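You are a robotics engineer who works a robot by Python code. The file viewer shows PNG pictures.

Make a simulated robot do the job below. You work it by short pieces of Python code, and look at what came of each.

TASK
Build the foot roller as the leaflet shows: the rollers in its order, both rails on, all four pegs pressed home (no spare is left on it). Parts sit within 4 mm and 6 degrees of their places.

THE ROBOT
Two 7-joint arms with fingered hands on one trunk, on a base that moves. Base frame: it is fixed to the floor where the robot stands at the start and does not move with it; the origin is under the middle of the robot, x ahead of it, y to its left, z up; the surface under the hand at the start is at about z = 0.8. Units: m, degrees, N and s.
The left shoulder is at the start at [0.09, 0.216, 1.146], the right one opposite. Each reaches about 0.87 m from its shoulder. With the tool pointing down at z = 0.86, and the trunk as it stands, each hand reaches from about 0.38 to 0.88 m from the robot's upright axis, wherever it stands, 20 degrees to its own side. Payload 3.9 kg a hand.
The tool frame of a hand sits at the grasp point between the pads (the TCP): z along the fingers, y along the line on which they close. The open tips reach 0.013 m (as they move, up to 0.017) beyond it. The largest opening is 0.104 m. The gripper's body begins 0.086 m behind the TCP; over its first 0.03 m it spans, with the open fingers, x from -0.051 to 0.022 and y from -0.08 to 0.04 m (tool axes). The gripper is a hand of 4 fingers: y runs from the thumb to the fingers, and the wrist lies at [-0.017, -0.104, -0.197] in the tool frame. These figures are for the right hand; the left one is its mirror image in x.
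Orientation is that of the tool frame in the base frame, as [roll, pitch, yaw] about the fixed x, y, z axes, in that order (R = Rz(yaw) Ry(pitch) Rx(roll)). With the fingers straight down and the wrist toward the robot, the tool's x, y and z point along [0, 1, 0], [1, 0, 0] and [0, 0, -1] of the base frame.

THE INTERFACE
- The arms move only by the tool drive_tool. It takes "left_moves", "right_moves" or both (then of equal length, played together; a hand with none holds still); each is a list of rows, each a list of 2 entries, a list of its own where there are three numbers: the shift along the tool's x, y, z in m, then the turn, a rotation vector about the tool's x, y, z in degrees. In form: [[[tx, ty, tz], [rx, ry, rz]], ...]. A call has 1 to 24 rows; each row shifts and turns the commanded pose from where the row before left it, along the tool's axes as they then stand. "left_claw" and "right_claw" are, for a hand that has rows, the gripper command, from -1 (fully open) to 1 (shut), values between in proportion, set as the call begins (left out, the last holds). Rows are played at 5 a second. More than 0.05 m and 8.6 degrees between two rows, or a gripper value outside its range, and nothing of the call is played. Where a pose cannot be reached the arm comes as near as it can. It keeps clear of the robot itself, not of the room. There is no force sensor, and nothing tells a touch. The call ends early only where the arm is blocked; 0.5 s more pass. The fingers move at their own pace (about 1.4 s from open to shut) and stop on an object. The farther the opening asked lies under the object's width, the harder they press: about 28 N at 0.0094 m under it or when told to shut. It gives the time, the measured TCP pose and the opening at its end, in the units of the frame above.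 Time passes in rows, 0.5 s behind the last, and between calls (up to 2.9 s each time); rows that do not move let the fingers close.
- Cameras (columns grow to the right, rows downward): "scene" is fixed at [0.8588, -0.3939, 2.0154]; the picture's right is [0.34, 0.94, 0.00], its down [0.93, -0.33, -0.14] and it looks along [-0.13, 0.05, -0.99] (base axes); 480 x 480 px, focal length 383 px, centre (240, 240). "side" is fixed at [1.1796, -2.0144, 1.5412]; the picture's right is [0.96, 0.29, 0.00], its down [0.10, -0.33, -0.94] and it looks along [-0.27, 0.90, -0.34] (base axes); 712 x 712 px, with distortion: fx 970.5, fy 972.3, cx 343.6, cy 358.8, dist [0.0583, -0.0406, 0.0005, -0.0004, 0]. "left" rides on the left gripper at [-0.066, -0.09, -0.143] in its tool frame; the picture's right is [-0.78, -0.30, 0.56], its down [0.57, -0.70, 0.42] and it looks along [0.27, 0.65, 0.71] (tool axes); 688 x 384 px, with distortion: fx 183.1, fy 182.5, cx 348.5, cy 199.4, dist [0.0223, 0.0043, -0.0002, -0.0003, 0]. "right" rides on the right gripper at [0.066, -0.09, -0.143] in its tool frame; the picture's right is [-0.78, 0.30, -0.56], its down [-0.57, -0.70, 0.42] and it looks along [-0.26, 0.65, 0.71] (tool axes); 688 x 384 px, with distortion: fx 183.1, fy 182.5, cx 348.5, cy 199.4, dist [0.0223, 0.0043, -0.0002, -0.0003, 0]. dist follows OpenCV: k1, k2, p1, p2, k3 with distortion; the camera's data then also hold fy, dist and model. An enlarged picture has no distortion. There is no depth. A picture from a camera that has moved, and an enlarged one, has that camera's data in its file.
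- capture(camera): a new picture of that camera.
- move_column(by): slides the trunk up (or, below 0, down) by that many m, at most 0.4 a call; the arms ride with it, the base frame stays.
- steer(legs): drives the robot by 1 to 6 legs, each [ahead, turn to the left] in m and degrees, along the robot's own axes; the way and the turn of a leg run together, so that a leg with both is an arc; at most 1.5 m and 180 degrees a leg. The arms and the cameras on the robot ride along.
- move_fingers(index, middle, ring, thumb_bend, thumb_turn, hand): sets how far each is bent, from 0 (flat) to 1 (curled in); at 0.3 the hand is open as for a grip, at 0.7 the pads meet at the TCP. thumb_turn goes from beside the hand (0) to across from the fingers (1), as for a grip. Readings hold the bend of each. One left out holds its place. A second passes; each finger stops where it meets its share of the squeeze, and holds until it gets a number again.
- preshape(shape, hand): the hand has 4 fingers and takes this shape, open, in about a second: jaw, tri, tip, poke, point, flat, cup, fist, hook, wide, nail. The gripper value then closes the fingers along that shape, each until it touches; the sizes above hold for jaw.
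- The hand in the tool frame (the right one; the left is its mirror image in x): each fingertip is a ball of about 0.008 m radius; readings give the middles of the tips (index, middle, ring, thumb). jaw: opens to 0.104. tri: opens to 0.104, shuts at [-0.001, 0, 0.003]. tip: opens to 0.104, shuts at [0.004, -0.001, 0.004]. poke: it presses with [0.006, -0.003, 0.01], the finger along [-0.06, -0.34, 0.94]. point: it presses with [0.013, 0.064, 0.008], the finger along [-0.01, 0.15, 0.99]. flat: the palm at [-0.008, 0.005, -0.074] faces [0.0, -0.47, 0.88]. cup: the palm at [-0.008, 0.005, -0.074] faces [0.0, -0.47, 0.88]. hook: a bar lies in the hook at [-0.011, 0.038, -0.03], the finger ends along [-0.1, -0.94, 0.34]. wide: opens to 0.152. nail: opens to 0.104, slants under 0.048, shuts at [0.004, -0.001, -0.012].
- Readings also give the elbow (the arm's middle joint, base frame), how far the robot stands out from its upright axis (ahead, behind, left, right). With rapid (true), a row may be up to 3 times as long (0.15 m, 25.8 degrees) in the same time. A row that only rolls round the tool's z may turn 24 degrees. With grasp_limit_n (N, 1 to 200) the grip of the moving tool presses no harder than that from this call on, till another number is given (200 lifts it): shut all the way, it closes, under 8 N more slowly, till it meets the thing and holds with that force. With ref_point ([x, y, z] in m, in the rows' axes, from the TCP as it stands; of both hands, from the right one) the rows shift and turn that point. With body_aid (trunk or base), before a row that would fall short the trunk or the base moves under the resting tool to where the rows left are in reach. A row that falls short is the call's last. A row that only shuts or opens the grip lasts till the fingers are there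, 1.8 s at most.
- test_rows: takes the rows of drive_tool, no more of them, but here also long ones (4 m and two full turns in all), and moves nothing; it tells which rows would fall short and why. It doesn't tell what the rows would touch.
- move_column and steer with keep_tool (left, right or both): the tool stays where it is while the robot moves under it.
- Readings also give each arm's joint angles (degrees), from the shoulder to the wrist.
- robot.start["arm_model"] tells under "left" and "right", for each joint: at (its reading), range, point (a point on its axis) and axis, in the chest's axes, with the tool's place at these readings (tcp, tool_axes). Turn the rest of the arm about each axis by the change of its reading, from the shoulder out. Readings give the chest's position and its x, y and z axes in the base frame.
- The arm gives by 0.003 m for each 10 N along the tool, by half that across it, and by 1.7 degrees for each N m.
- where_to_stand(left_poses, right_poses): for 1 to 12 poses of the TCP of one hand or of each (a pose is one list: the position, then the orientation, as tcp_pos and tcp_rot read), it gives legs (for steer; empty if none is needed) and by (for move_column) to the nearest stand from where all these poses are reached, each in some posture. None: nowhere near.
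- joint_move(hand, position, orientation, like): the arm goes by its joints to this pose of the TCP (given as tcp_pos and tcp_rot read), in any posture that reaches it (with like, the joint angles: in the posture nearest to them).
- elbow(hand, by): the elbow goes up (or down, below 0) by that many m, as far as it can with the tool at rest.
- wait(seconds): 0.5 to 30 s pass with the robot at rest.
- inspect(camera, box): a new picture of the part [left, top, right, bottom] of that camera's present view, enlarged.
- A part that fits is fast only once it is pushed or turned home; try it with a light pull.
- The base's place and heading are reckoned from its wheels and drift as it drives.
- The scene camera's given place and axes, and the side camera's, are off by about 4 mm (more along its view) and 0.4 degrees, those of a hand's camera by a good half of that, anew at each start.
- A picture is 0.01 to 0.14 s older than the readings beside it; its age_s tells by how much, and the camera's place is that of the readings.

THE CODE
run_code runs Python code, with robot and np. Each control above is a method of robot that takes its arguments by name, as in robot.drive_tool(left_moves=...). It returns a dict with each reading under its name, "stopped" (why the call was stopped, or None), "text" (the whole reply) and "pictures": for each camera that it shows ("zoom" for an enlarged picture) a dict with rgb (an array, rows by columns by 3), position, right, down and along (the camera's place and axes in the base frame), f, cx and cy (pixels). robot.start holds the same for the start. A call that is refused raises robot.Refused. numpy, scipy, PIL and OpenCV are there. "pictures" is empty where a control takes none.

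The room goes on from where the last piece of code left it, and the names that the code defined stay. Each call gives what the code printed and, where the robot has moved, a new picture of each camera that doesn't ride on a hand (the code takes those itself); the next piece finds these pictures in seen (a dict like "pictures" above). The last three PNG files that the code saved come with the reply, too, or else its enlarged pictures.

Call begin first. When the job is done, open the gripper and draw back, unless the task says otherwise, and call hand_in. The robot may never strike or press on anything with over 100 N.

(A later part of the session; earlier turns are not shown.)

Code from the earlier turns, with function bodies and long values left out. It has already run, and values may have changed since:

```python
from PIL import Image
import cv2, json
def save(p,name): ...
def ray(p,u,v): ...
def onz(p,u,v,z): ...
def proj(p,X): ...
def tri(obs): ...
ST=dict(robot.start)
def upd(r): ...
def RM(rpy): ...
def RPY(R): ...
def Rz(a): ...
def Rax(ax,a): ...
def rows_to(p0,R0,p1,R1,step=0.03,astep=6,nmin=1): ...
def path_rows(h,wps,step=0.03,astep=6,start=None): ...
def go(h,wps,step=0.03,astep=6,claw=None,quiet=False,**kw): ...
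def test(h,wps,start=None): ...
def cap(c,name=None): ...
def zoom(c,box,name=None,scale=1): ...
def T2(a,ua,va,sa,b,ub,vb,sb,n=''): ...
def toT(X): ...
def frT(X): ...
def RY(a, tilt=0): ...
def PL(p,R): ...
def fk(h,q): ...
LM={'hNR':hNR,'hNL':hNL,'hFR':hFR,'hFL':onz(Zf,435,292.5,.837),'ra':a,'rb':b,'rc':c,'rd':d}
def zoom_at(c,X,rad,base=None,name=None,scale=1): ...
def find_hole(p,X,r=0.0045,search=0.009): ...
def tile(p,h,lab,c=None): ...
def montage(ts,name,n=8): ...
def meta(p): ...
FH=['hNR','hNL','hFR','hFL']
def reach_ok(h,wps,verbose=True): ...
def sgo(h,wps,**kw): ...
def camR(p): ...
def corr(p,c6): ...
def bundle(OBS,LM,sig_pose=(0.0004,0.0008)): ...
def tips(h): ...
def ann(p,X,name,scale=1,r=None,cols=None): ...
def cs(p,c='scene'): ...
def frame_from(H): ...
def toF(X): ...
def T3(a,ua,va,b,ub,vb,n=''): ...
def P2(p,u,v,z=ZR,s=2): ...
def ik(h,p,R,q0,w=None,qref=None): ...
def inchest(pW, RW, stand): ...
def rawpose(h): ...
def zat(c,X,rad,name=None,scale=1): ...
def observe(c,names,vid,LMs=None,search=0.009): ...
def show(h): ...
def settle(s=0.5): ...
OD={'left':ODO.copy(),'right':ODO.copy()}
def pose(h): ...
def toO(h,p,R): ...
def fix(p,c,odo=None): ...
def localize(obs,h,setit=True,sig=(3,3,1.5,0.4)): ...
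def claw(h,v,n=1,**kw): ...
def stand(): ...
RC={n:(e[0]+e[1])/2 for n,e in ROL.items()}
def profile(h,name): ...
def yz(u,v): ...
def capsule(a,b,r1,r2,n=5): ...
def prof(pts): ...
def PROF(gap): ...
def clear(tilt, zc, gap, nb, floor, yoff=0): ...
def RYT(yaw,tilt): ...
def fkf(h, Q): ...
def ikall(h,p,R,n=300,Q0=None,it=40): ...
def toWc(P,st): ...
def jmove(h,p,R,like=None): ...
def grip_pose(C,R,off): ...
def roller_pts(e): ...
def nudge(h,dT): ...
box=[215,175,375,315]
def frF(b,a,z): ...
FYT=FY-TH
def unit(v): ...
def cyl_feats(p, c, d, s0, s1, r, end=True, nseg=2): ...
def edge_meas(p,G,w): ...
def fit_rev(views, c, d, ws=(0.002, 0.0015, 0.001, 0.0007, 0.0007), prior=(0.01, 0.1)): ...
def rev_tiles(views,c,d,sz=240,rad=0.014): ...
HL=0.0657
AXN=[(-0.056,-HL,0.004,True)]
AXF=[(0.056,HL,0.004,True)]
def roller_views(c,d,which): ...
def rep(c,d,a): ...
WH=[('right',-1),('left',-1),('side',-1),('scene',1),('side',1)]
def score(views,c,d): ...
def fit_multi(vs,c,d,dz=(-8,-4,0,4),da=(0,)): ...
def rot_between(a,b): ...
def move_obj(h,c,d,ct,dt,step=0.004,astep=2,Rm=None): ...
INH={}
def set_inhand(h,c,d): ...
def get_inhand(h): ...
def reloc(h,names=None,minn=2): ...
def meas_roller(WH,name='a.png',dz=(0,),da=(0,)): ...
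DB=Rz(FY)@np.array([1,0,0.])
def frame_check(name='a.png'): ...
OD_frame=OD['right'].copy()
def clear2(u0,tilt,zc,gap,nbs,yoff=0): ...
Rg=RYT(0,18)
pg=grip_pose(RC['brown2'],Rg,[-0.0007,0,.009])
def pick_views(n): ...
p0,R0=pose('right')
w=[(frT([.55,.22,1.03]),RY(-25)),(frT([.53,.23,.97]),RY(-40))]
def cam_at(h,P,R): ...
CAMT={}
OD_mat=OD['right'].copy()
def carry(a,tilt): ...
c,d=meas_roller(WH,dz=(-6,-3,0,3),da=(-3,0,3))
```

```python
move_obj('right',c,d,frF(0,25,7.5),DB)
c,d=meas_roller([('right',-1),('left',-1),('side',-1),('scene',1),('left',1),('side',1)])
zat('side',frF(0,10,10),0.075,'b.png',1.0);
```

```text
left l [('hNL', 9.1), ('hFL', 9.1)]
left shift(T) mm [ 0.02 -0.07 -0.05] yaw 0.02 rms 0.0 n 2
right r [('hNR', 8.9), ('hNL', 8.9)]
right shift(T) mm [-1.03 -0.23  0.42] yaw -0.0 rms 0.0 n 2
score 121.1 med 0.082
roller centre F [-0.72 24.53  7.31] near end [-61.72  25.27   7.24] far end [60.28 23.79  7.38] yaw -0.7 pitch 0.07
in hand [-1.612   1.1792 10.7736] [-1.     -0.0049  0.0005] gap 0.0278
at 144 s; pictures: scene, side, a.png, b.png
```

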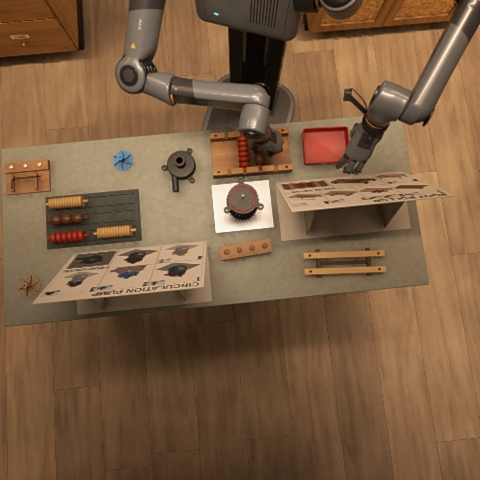

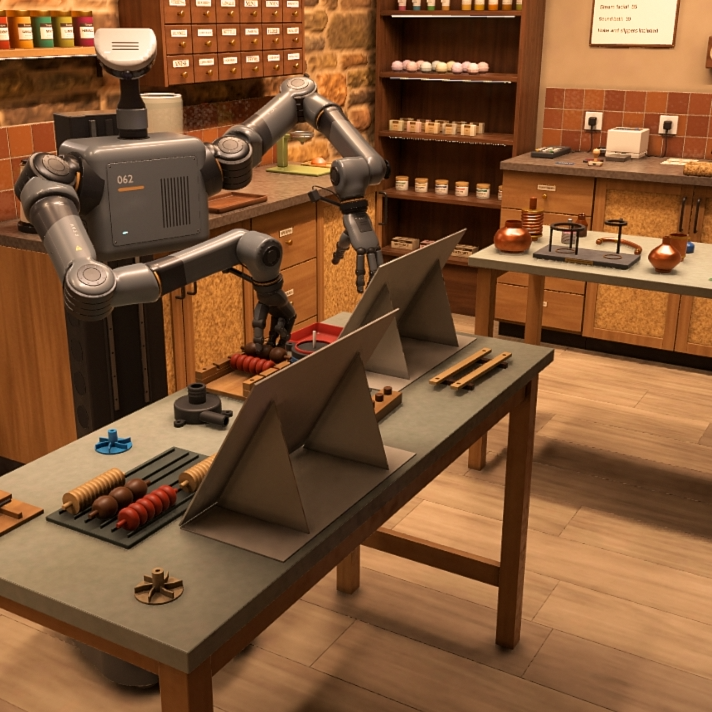

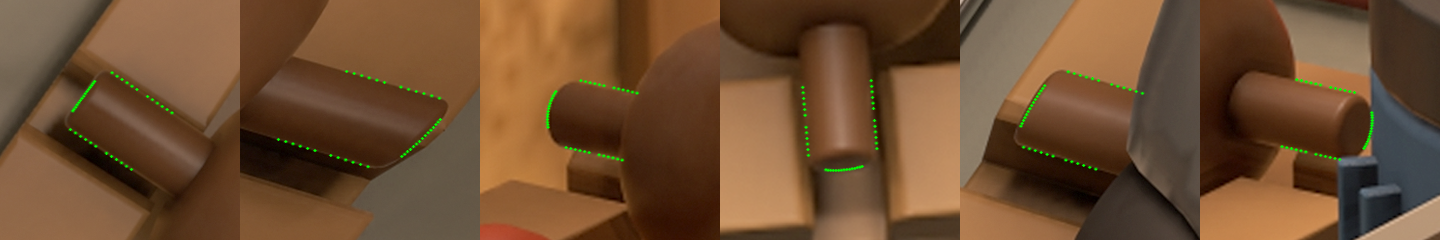

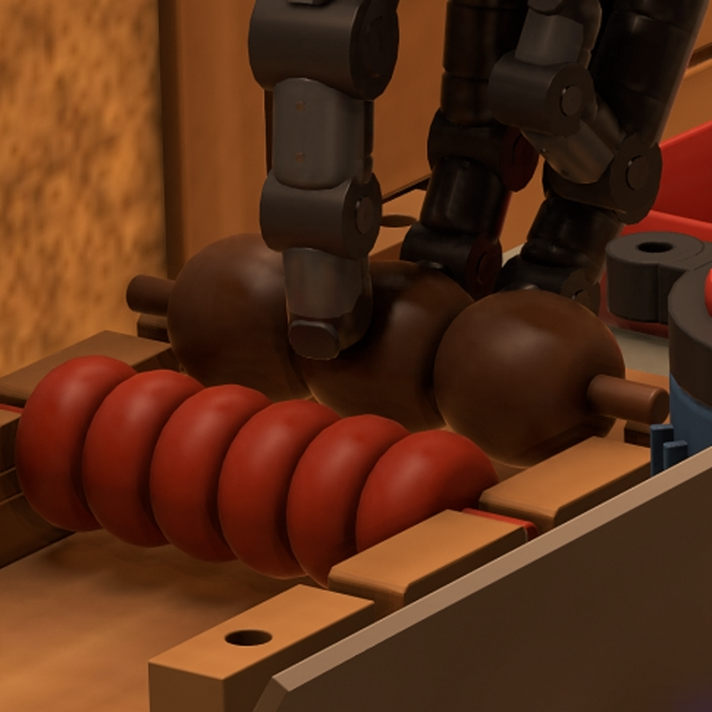

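```python
def seat(c,d,a,zend=-4.8):
    P,R=pose('right'); Q=rot_between(d,DB); z0=toF(c)[2]*1000
    sgo('right',[(frF(0,a,z0-1.5)+Q@(P-c),Q@R,0.001),(frF(0,a,zend)+Q@(P-c),Q@R,0.002)],astep=1,quiet=True); settle(); reloc('right')
    c,d=get_inhand('right'); rep(c,d,a); print('gap',ST['right_finger_gap'])
    ts=[]
    for cam,e in [('right',-1),('left',-1),('scene',1),('side',1)]:
        p=zat(cam,frF(61*e,a,-3),0.022)
        if p is not None: ts+=rev_tiles([(p,AXF if e>0 else AXN)],c,d,rad=0.018)
    montage(ts,'a.png',len(ts)); zat('side',frF(0,a,5),0.075,'b.png',1.0)
seat(c,d,25)
```

```text
right r [('hNL', 8.9)]
roller centre F [ 0.33 24.58 -3.48] near end [-60.66  24.9   -3.66] far end [61.33 24.26 -3.31] yaw -0.3 pitch 0.17
gap 0.0278
at 146 s; pictures: scene, side, a.png, b.png
```

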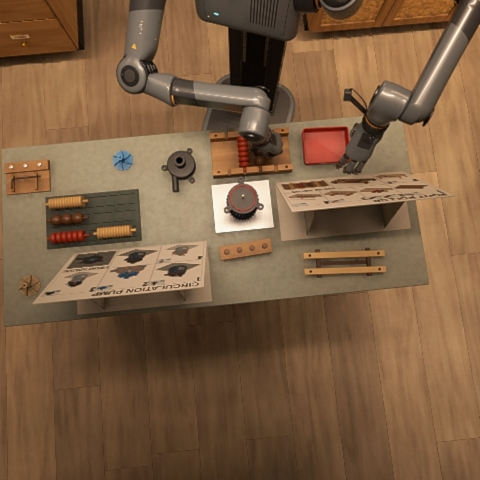

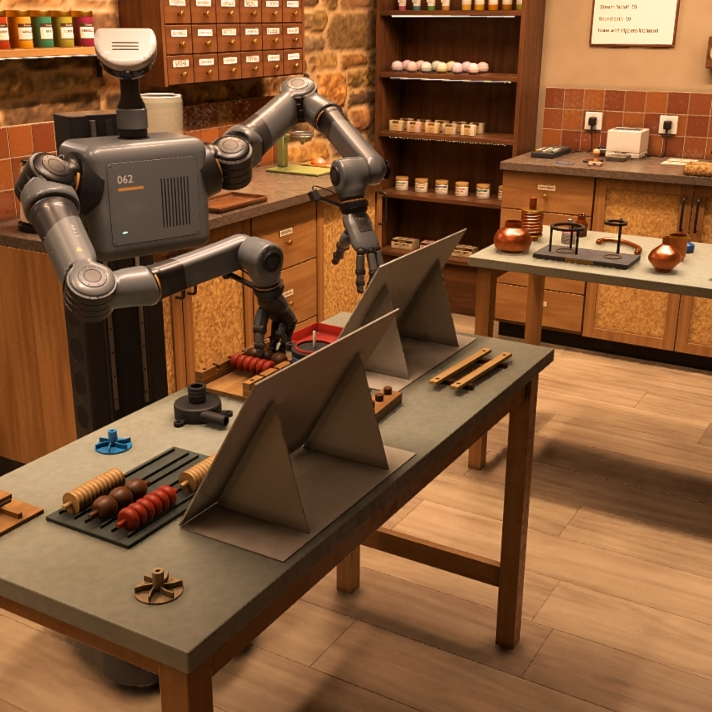

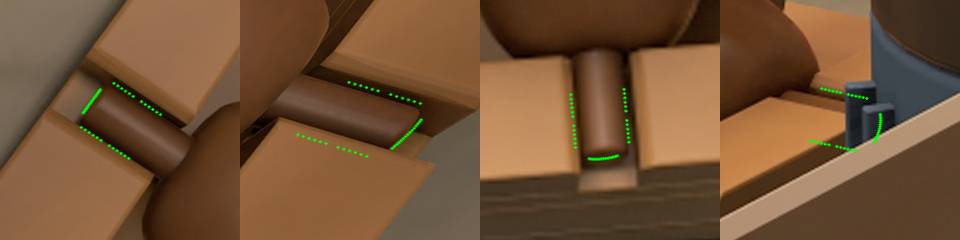

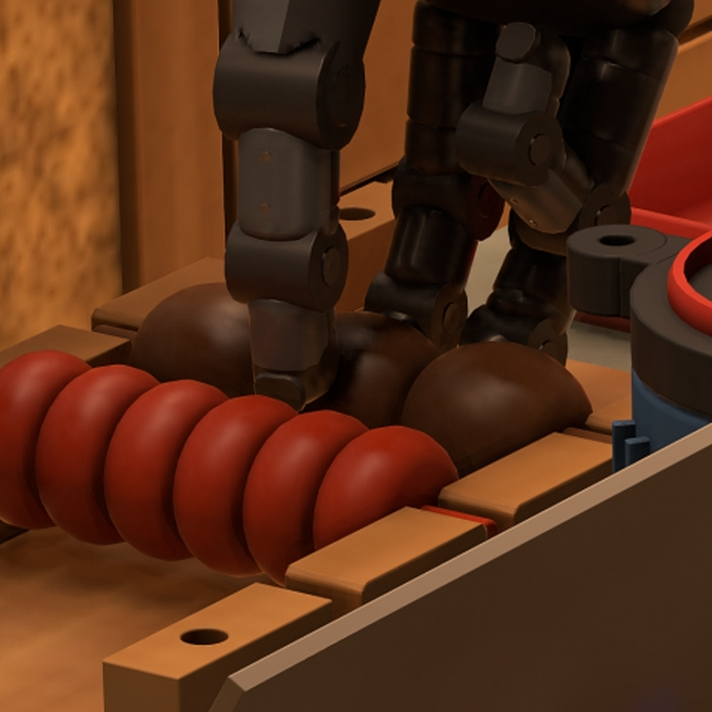

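```python
def release(v=0.24):
    claw('right',v); settle()
    P,R=pose('right'); sgo('right',[(P-R[:,2]*0.025,None,0.005),(P-R[:,2]*0.025+[0,0,.08],None,0.03),(frT([.50,-.28,.97]),RYT(70,0))],quiet=True)
    OD_frame[:]=OD['right']
def hover_pick(n,tilt,zc=0.009):
    global Rg,pg
    OD['right']=OD_mat.copy()
    Rg=RYT(0,tilt); pg=grip_pose(RC[n],Rg,[-0.0007,0,zc])
    sgo('right',[(frT([.60,-.50,.96]),RYT(10,10)),(pg+[0,0,.07],Rg),(pg+[0,0,.025],Rg,0.01)],quiet=True); claw('right',0.15); settle(); show('right')
    pick_views(n)
release(); frame_check('c.png')
hover_pick('tan2',8)
```

```text
right claw 0.24 gap 0.0409 tips [[9.2, 27.3, 3.6], [-10.5, 28.5, 3.8], [-30.6, -7.4, -54.8], [0.1, -28.8, 2.8]] [0.55, 0.55, 0.96, 0.54, 1.0] 
scene sc [('hNR', 9.0), ('hNL', 9.0), ('hFR', 9.0), ('hFL', 9.1)]
hNR [-0.02  0.01  0.01]
hNL [-0.06 -0.    0.  ]
hFR [ 0.05 -0.    0.  ]
hFL [ 0.04 -0.03 -0.02]
right claw 0.15 gap 0.0432 tips [[9.3, 29.6, 4.2], [-10.6, 30.4, 3.5], [-30.2, -7.1, -53.7], [-0.5, -29.6, 2.8]] [0.53, 0.53, 0.95, 0.54, 1.0] 
right t 157.6 T [ 0.7006 -0.5292  0.8593] rpy [171.9   0.2  89.9] gap 0.0433 q [36.2, 36.6, -26.4, 74.2, 46.2, -50.0, 1.1] elT [ 0.23 -0.47  1.03]
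at 158 s; pictures: scene, side, c.png, a.png, b.png
```

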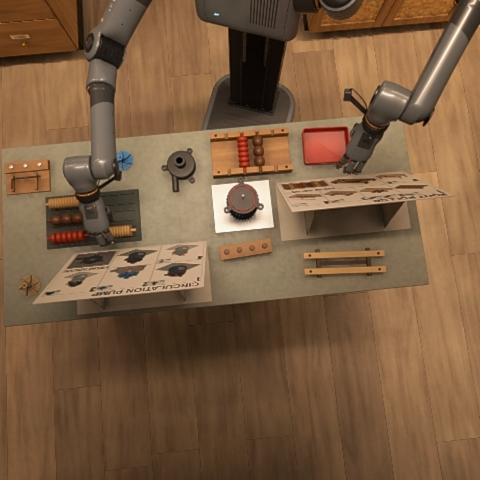

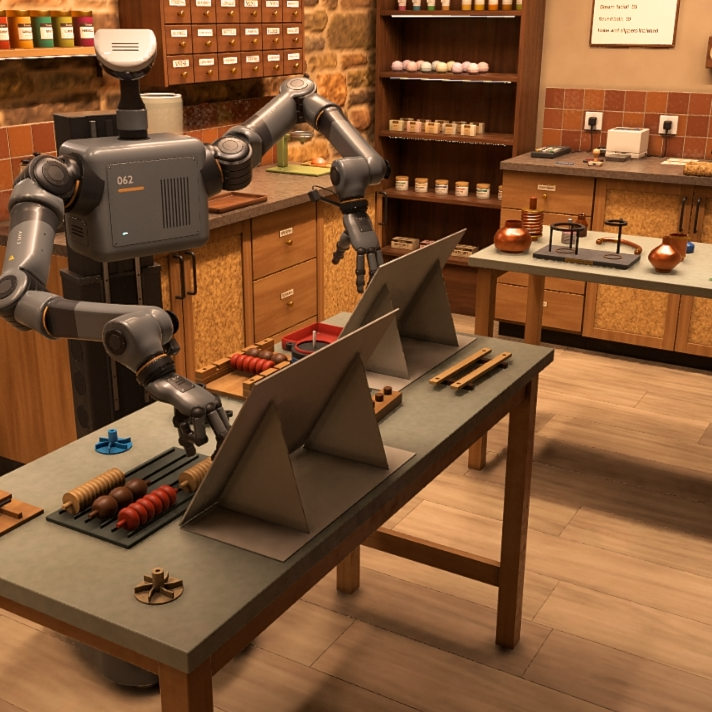

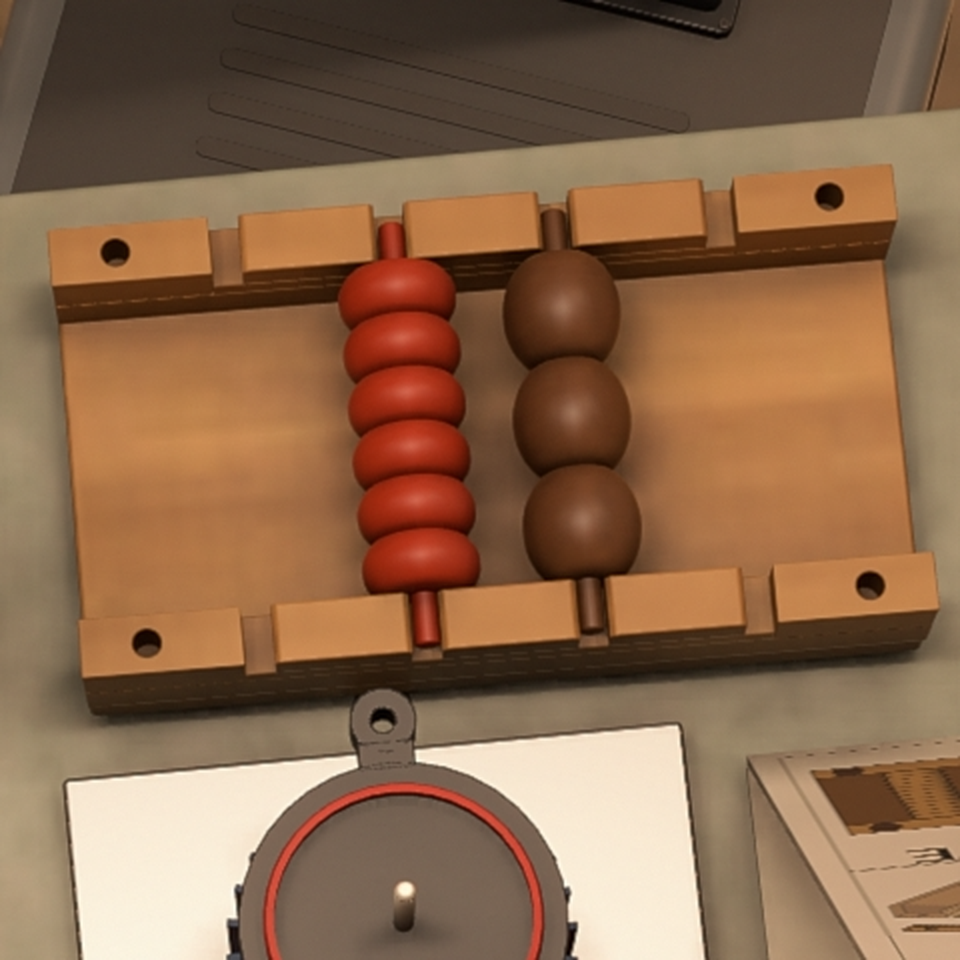

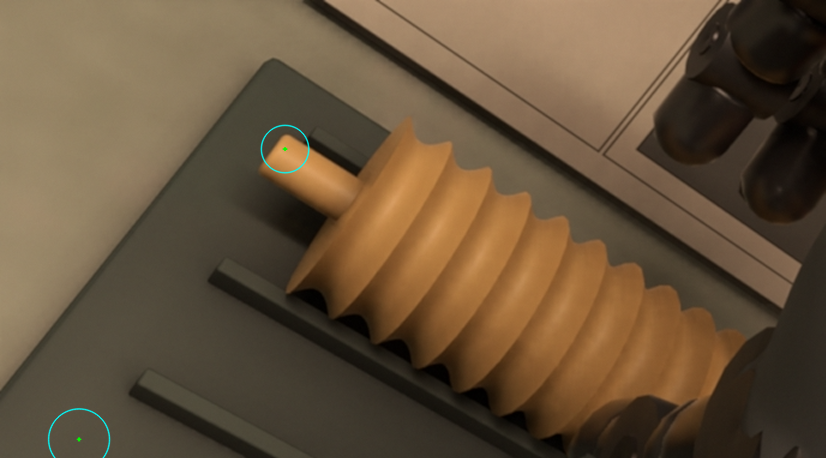

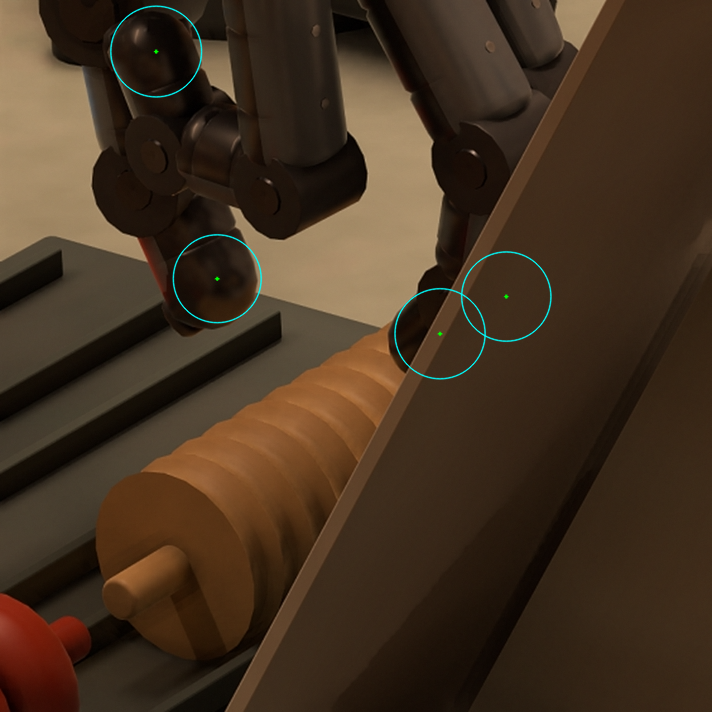

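```python
nudge('right',[0.2,-1.3,0])
def grab(n):
    sgo('right',[(pg+[0,0,.012],Rg,0.005),(pg,Rg,0.003)],quiet=True); settle(); show('right')
    claw('right',1,grasp_limit_n=14); settle()
    set_inhand('right',RC[n],-frT([0,1,0]))
    p0,R0=pose('right'); sgo('right',[(p0+[0,0,.02],None)],step=0.004,quiet=True); settle(); show('right')
    zoom('right',box,'a.png',1.2); zat('side',RC[n]+[0,0,.03],0.07,'b.png',1.0)
grab('tan2')
```

```text
right t 160.0 T [ 0.7011 -0.5291  0.8329] rpy [171.9   0.2  89.9] gap 0.0433 q [35.6, 35.0, -27.3, 71.3, 45.6, -46.9, 0.0] elT [ 0.23 -0.46  1.02] 
right claw 1 gap 0.0307 tips [[9.2, 22.4, 4.4], [-10.4, 22.6, 3.5], [-29.9, -7.2, -55.2], [-0.3, -24.2, 2.8]] [0.59, 0.59, 0.96, 0.57, 1.0] 
right t 163.8 T [ 0.7015 -0.5284  0.8532] rpy [171.9   0.2  89.9] gap 0.0276 q [36.0, 36.1, -26.5, 73.9, 45.7, -49.4, 1.1] elT [ 0.23 -0.46  1.03]
at 164 s; pictures: scene, side, a.png, b.png
```

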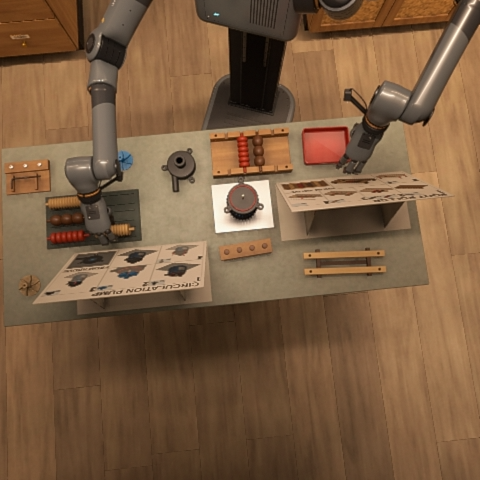

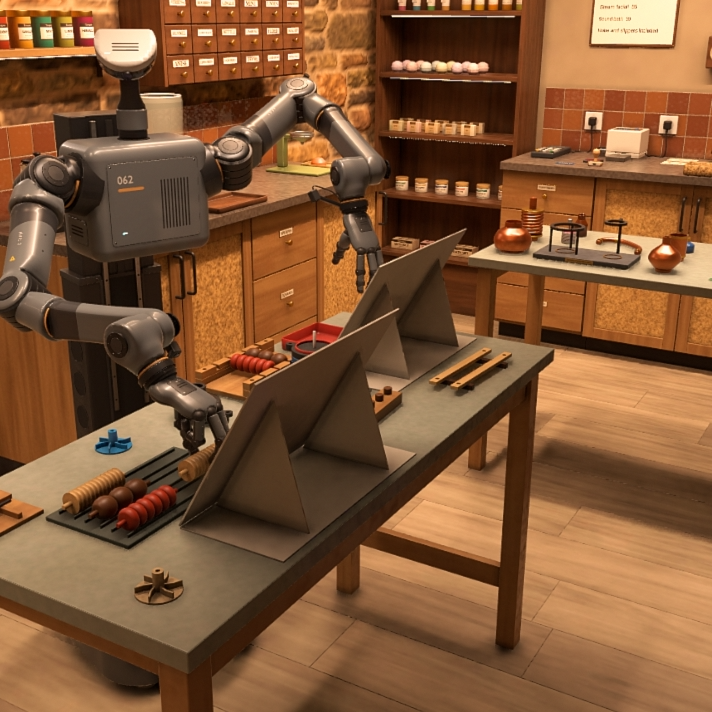

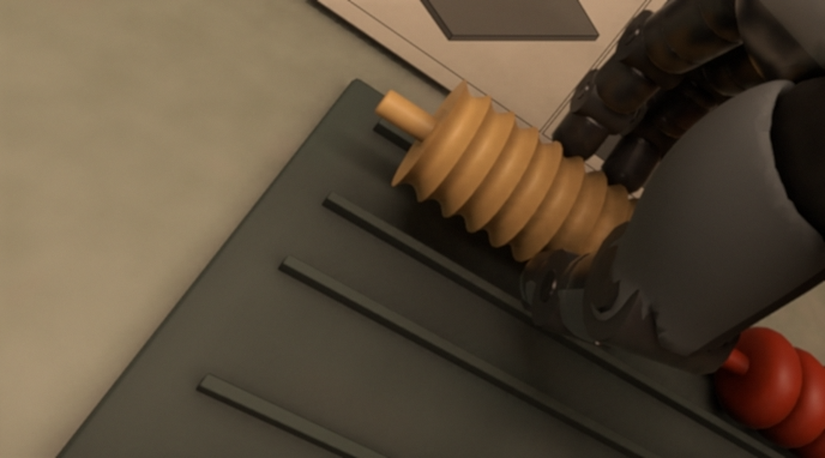

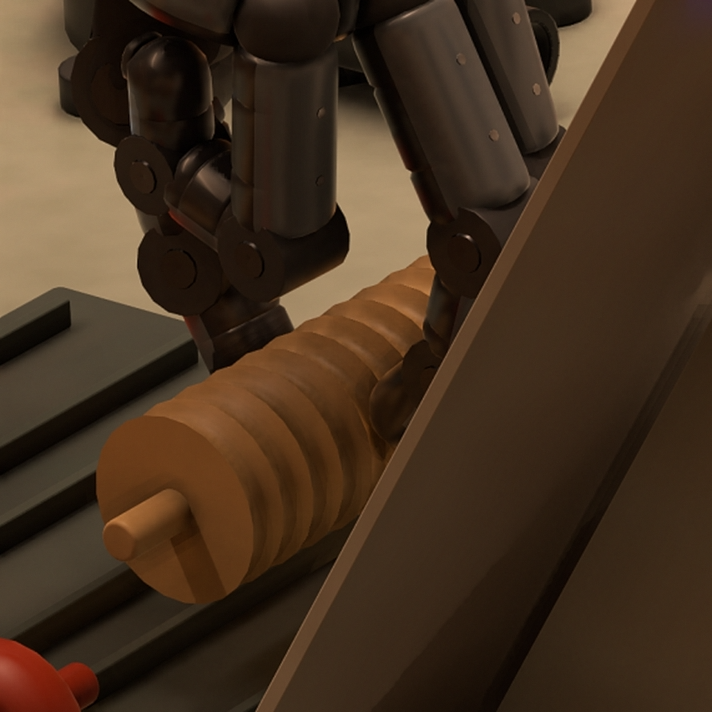

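```python
carry(75,-20)
c,d=meas_roller([('right',-1),('left',-1),('side',-1),('scene',1),('left',1)],dz=(-4,-2,0,2),da=(-2,0,2))
```

```text
right r [('hNL', 9.2)]
right t 173.5 T [0.4822 0.     0.9144] rpy [-160.4    0.   179.6] gap 0.0272 q [57.4, 9.8, -65.3, 107.3, 63.1, -89.7, -11.4] elT [ 0.34 -0.34  1.06] 
left l [('hNL', 9.1), ('hFL', 9.1)]
left shift(T) mm [ 0.02  0.05 -0.02] yaw 0.01 rms 0.0 n 2
right r [('hNL', 9.2)]
score 72.1 med 0.108
roller centre F [ 1.64 73.38 26.2 ] near end [-59.36  72.42  26.28] far end [62.63 74.35 26.13] yaw 0.91 pitch -0.07
in hand [-1.6429 -0.2052 11.6066] [-0.9999  0.014  -0.0038] gap 0.0272
at 175 s; pictures: scene, side, a.png
```

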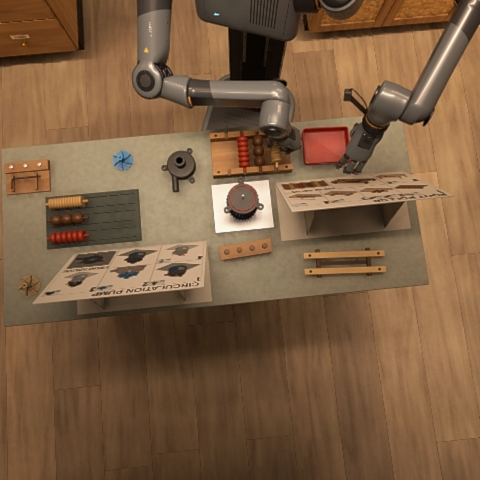

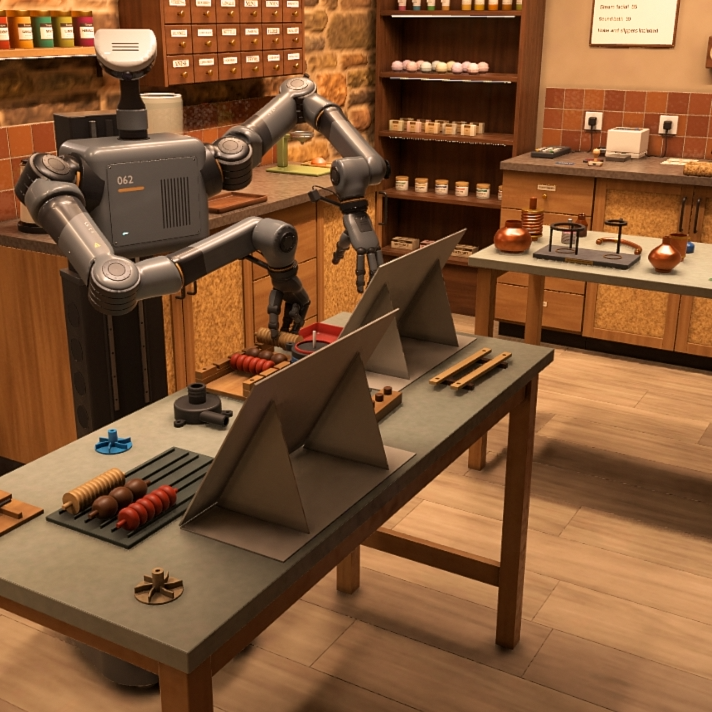

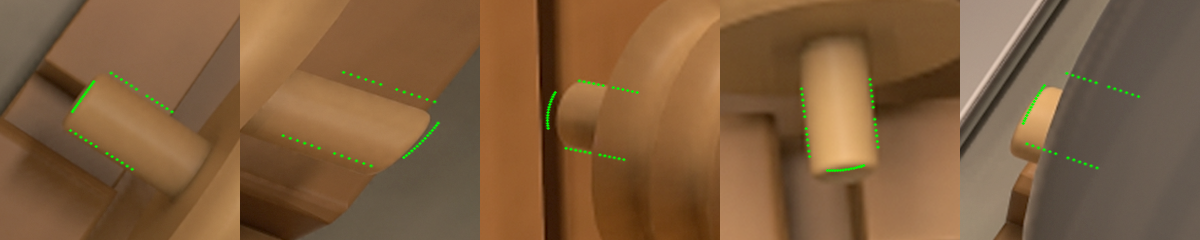

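```python
def reloc(h,names=None,minn=1):
    o=observe(h,names or FH,h[0],search=0.007)
    if len(o)>=minn: localize(o,h,sig=(1.5,1.5,1.5,0.2))
    return len(o)
WT=[('right',-1),('left',-1),('side',-1),('scene',1)]
c,d=meas_roller(WT,dz=(-4,-2,0,2),da=(-2,0,2))
```

```text
left l [('hNL', 9.1), ('hFL', 9.1)]
left shift(T) mm [-0.  0.  0.] yaw 0.0 rms 0.0 n 2
right r [('hNL', 9.2)]
right shift(T) mm [0.71 1.38 0.47] yaw 0.0 rms 0.02 n 1
score 73.7 med 0.075
roller centre F [ 2.16 73.68 27.34] near end [-58.83  73.45  26.14] far end [63.14 73.92 28.54] yaw 0.22 pitch 1.13
in hand [-1.4648 -1.4537 11.3514] [-0.9998 -0.0043 -0.0194] gap 0.0272
at 175 s; pictures: a.png
```

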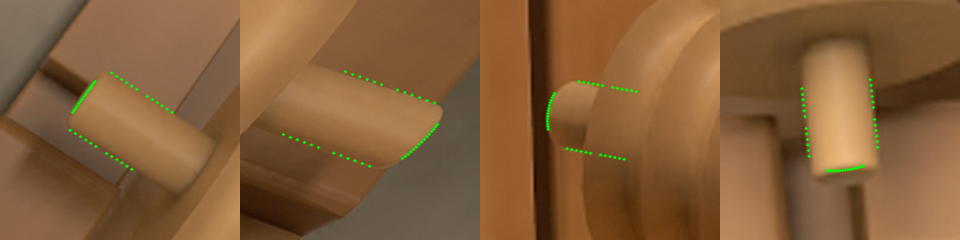

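```python
def circ3(c,d,r,n=60):
    e1=unit(np.cross(d,[0.3,0.5,0.81])); e2=np.cross(d,e1); th=np.linspace(0,2*np.pi,n,endpoint=False); return c+r*(np.cos(th)[:,None]*e1+np.sin(th)[:,None]*e2)
def overlay(p,Xs,name,scale=1,gamma=0.75):
    im=cv2.resize(np.asarray(p['rgb']).astype(np.uint8),None,fx=scale,fy=scale,interpolation=cv2.INTER_CUBIC); im=np.ascontiguousarray((255*(im/255.)**gamma).astype(np.uint8))
    for X,col in zip(Xs,[(0,255,0),(0,200,255),(255,0,255),(255,255,0)]*5):
        for q in proj(p,X)*scale-.5:
            if np.abs(q).max()<5000: cv2.circle(im,(int(q[0]*16),int(q[1]*16)),13,col,-1,cv2.LINE_AA,4)
    if name: Image.fromarray(im).save(name)
    return im
def ribs(c,d): return np.vstack([circ3(c+d*s,d,.0185) for s in(-.0505,0,.0505)]+[circ3(c+d*s,d,.004,20) for s in(-HL,HL)])
near=c-d*HL; d2=unit(c+d*HL+[0,0,-.0045]+frT([0,.0006,0])-near); c2=near+d2*HL
overlay(zat('side',c,0.07),[ribs(c,d),ribs(c2,d2)],'a.png',1.4)
overlay(zat('scene',c+d*.045,0.03),[ribs(c,d),ribs(c2,d2)],'b.png',1.5);
```

```text
at 175 s; pictures: a.png, b.png
```

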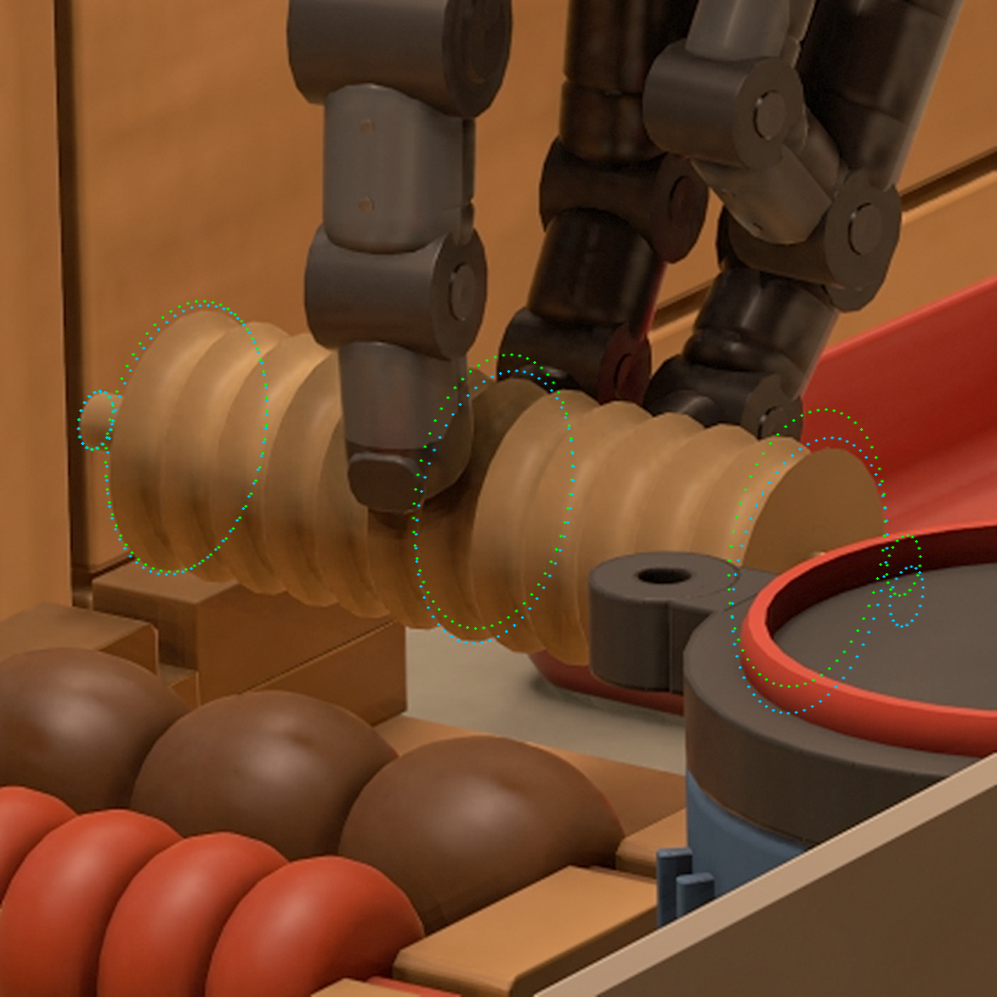

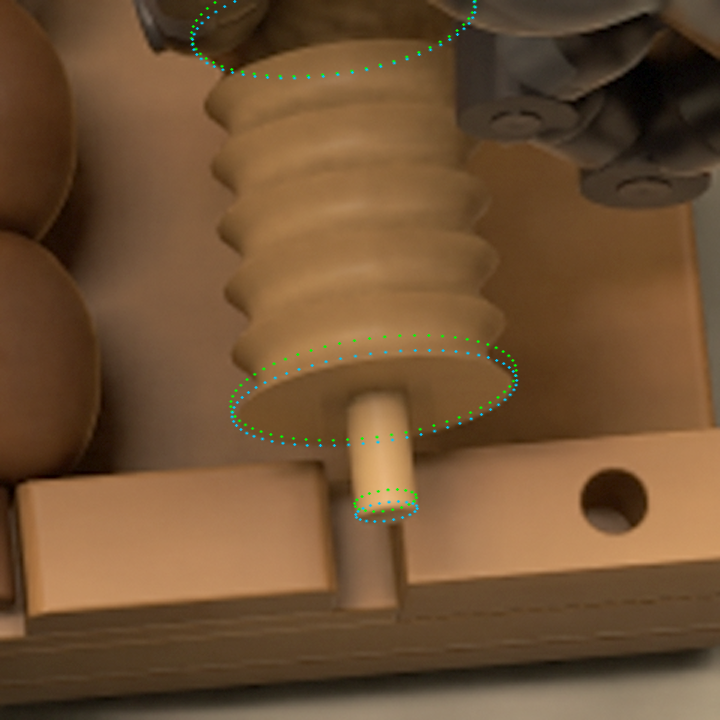

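```python
d2=unit(c2+d2*HL+[0,0,-.0006]-near); c2=near+d2*HL
set_inhand('right',c2,d2); rep(c2,d2,0)
move_obj('right',c2,d2,frF(0,75,21),DB)
def ribs(c,d): return np.vstack([circ3(c+d*s,d,.018) for s in(-.0505,0,.0505)]+[circ3(c+d*s,d,.004,20) for s in(-HL,HL)])
def meas_tan(WH):
    for cam in {w[0] for w in WH}&{'left','right'}: reloc(cam)
    c,d=get_inhand('right'); vs=roller_views(c,d,WH); c,d,e=fit_rev(vs,c,d,ws=(.0015,.001,.0006,.0005),prior=(0.01,0.001)); rep(c,d,0); set_inhand('right',c,d)
    print('in hand',INH['right'][0]*1000,INH['right'][1],'gap',ST['right_finger_gap'],e); montage(rev_tiles(vs,c,d),'a.png',len(vs))
    overlay(zat('scene',c+d*.045,0.03),[ribs(c,d)],'b.png',1.2); overlay(zat('side',c,0.07),[ribs(c,d)],'c.png',1.1); return c,d
c,d=meas_tan(WT)
```

```text
roller centre F [ 2.15 73.98 24.79] near end [-58.83  73.47  25.95] far end [63.14 74.5  23.62] yaw 0.48 pitch -1.1
left l [('hNL', 9.1), ('hFL', 9.1)]
left shift(T) mm [ 0.03 -0.04  0.01] yaw -0.0 rms 0.0 n 2
right r [('hNL', 9.1)]
right shift(T) mm [-0.71 -1.92 -0.66] yaw -0.0 rms 0.03 n 1
roller centre F [-0.22 74.71 20.64] near end [-61.22  75.06  20.96] far end [60.78 74.36 20.32] yaw -0.33 pitch -0.3
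in hand [-1.4555  0.1566 11.9994] [-0.9998  0.0098  0.0169] gap 0.0272 0.039104025333672444
at 177 s; pictures: scene, side, a.png, b.png, c.png
```

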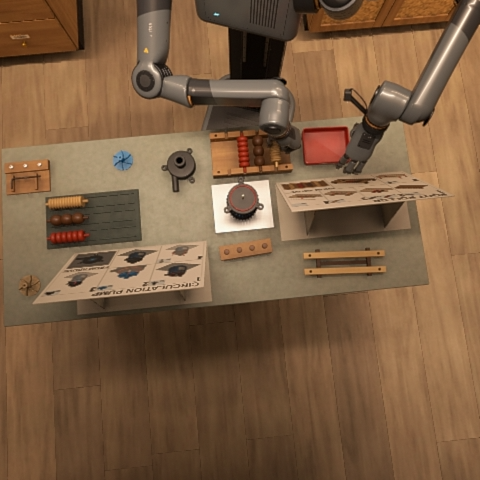

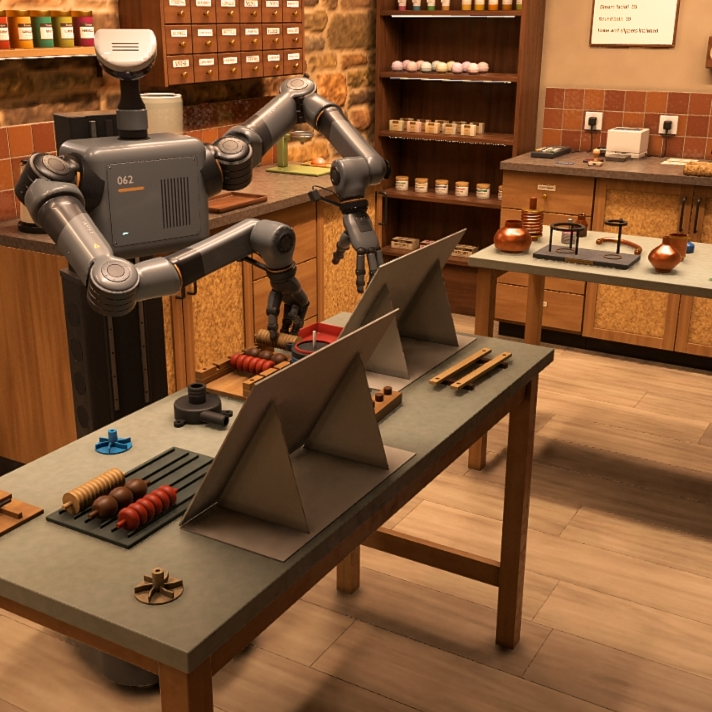

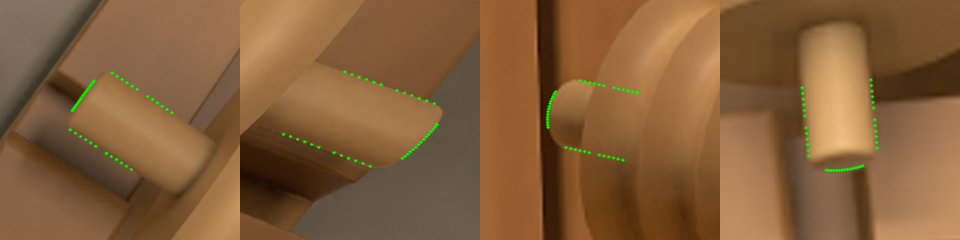

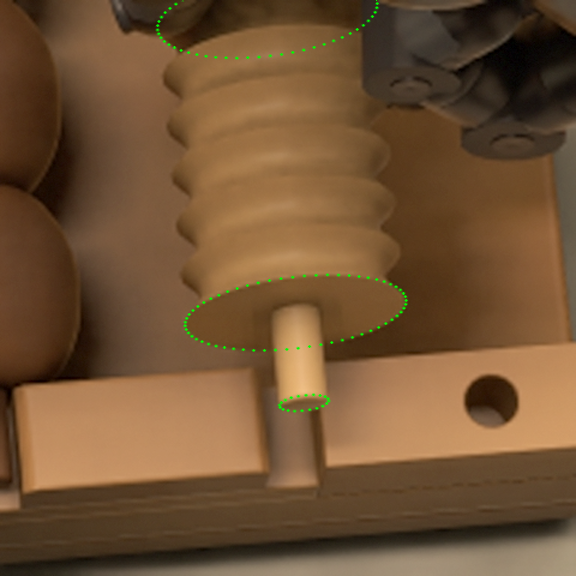

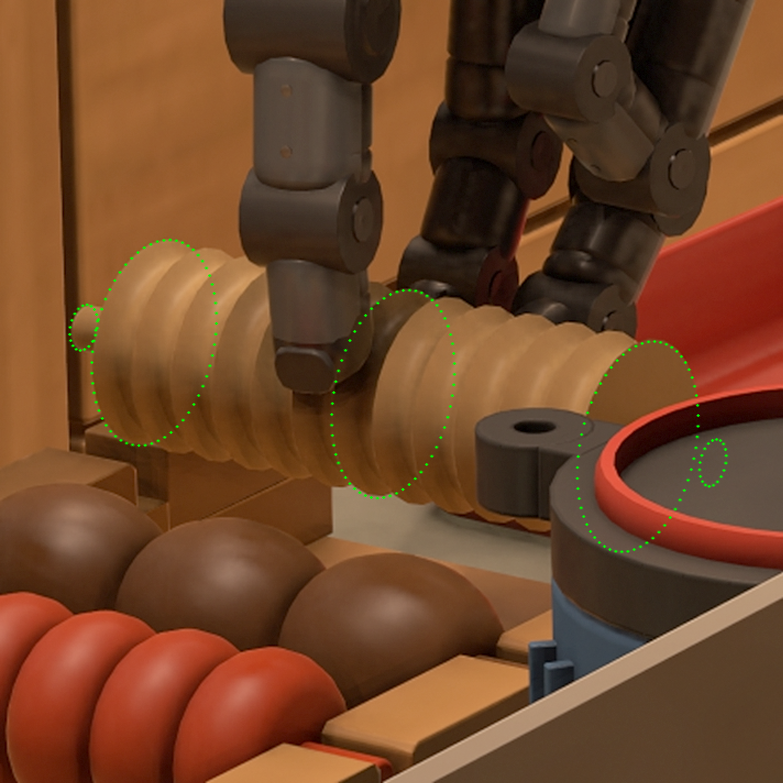

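```python
move_obj('right',c,d,frF(0,75,7),DB,step=0.002)
c,d=meas_tan(WT)
```

```text
left l [('hNL', 9.1), ('hFL', 9.1)]
left shift(T) mm [-0.01  0.   -0.01] yaw 0.0 rms 0.0 n 2
right r [('hNL', 9.2)]
right shift(T) mm [1.18 1.   0.42] yaw 0.0 rms 0.02 n 1
roller centre F [-0.68 75.59  7.14] near end [-61.68  75.99   7.49] far end [60.32 75.19  6.79] yaw -0.38 pitch -0.33
in hand [-0.5327  0.4254 14.3605] [-0.9998  0.0092  0.0176] gap 0.0272 0.05010330718976921
at 179 s; pictures: scene, side, a.png, b.png, c.png
```

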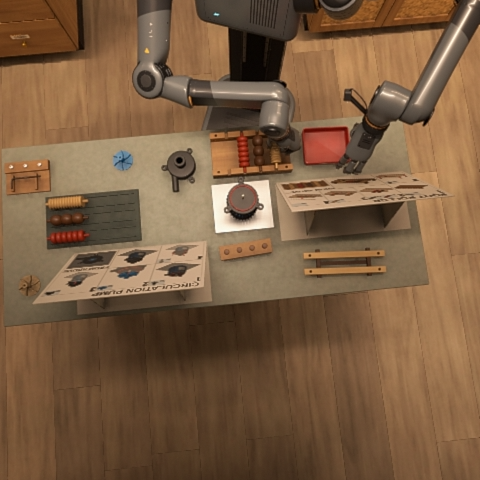

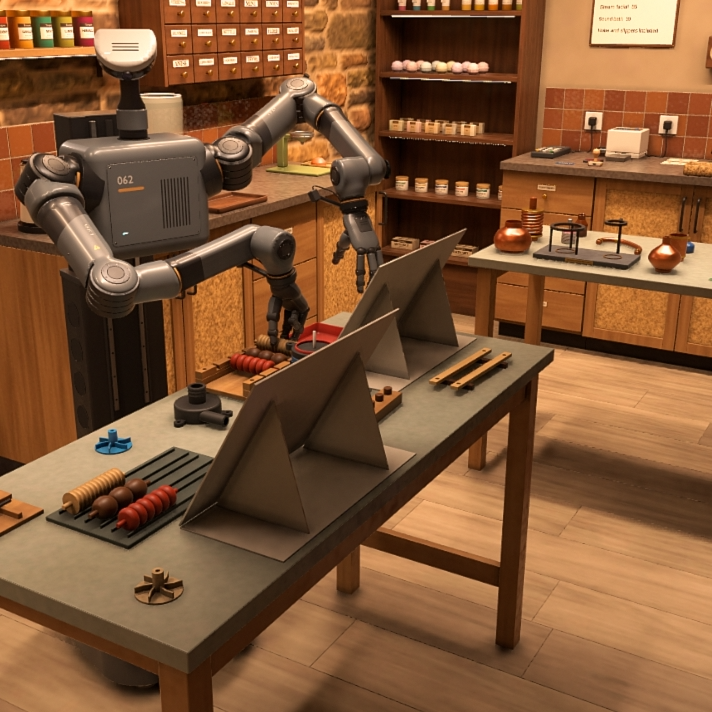

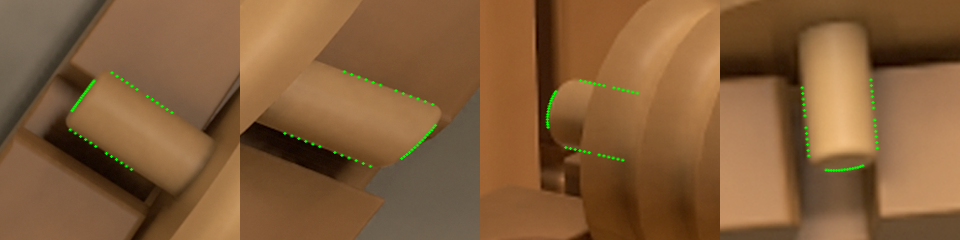

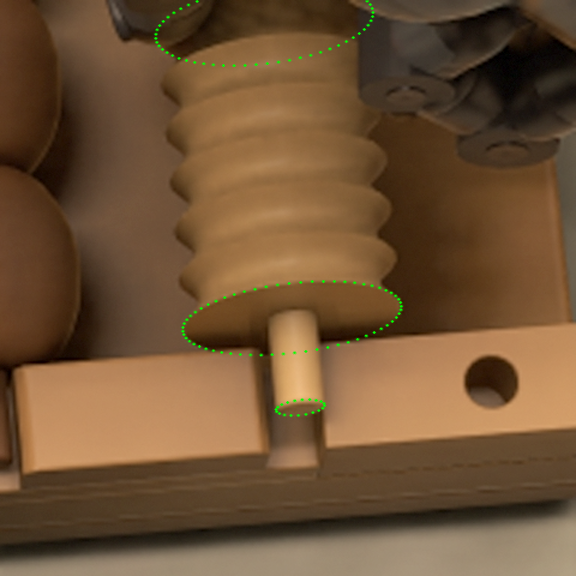

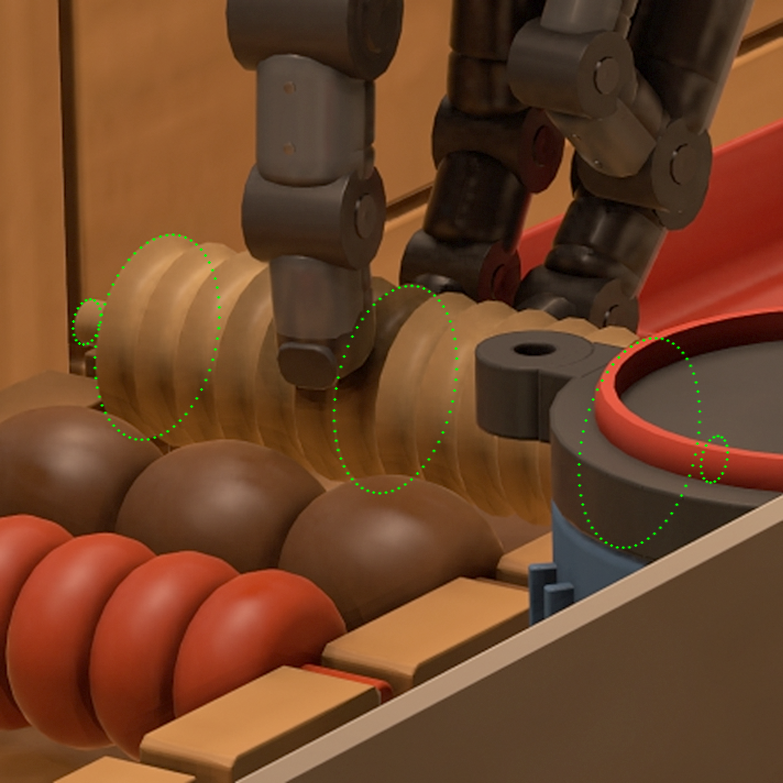

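```python
seat(c,d,75.1)
```

```text
right r [('hNL', 9.1)]
right shift(T) mm [-2.1  -0.17 -0.21] yaw -0.0 rms 0.03 n 1
roller centre F [-1.41 74.48 -4.87] near end [-62.41  74.24  -5.16] far end [59.59 74.72 -4.58] yaw 0.22 pitch 0.27
gap 0.0272
at 181 s; pictures: scene, side, a.png, b.png
```

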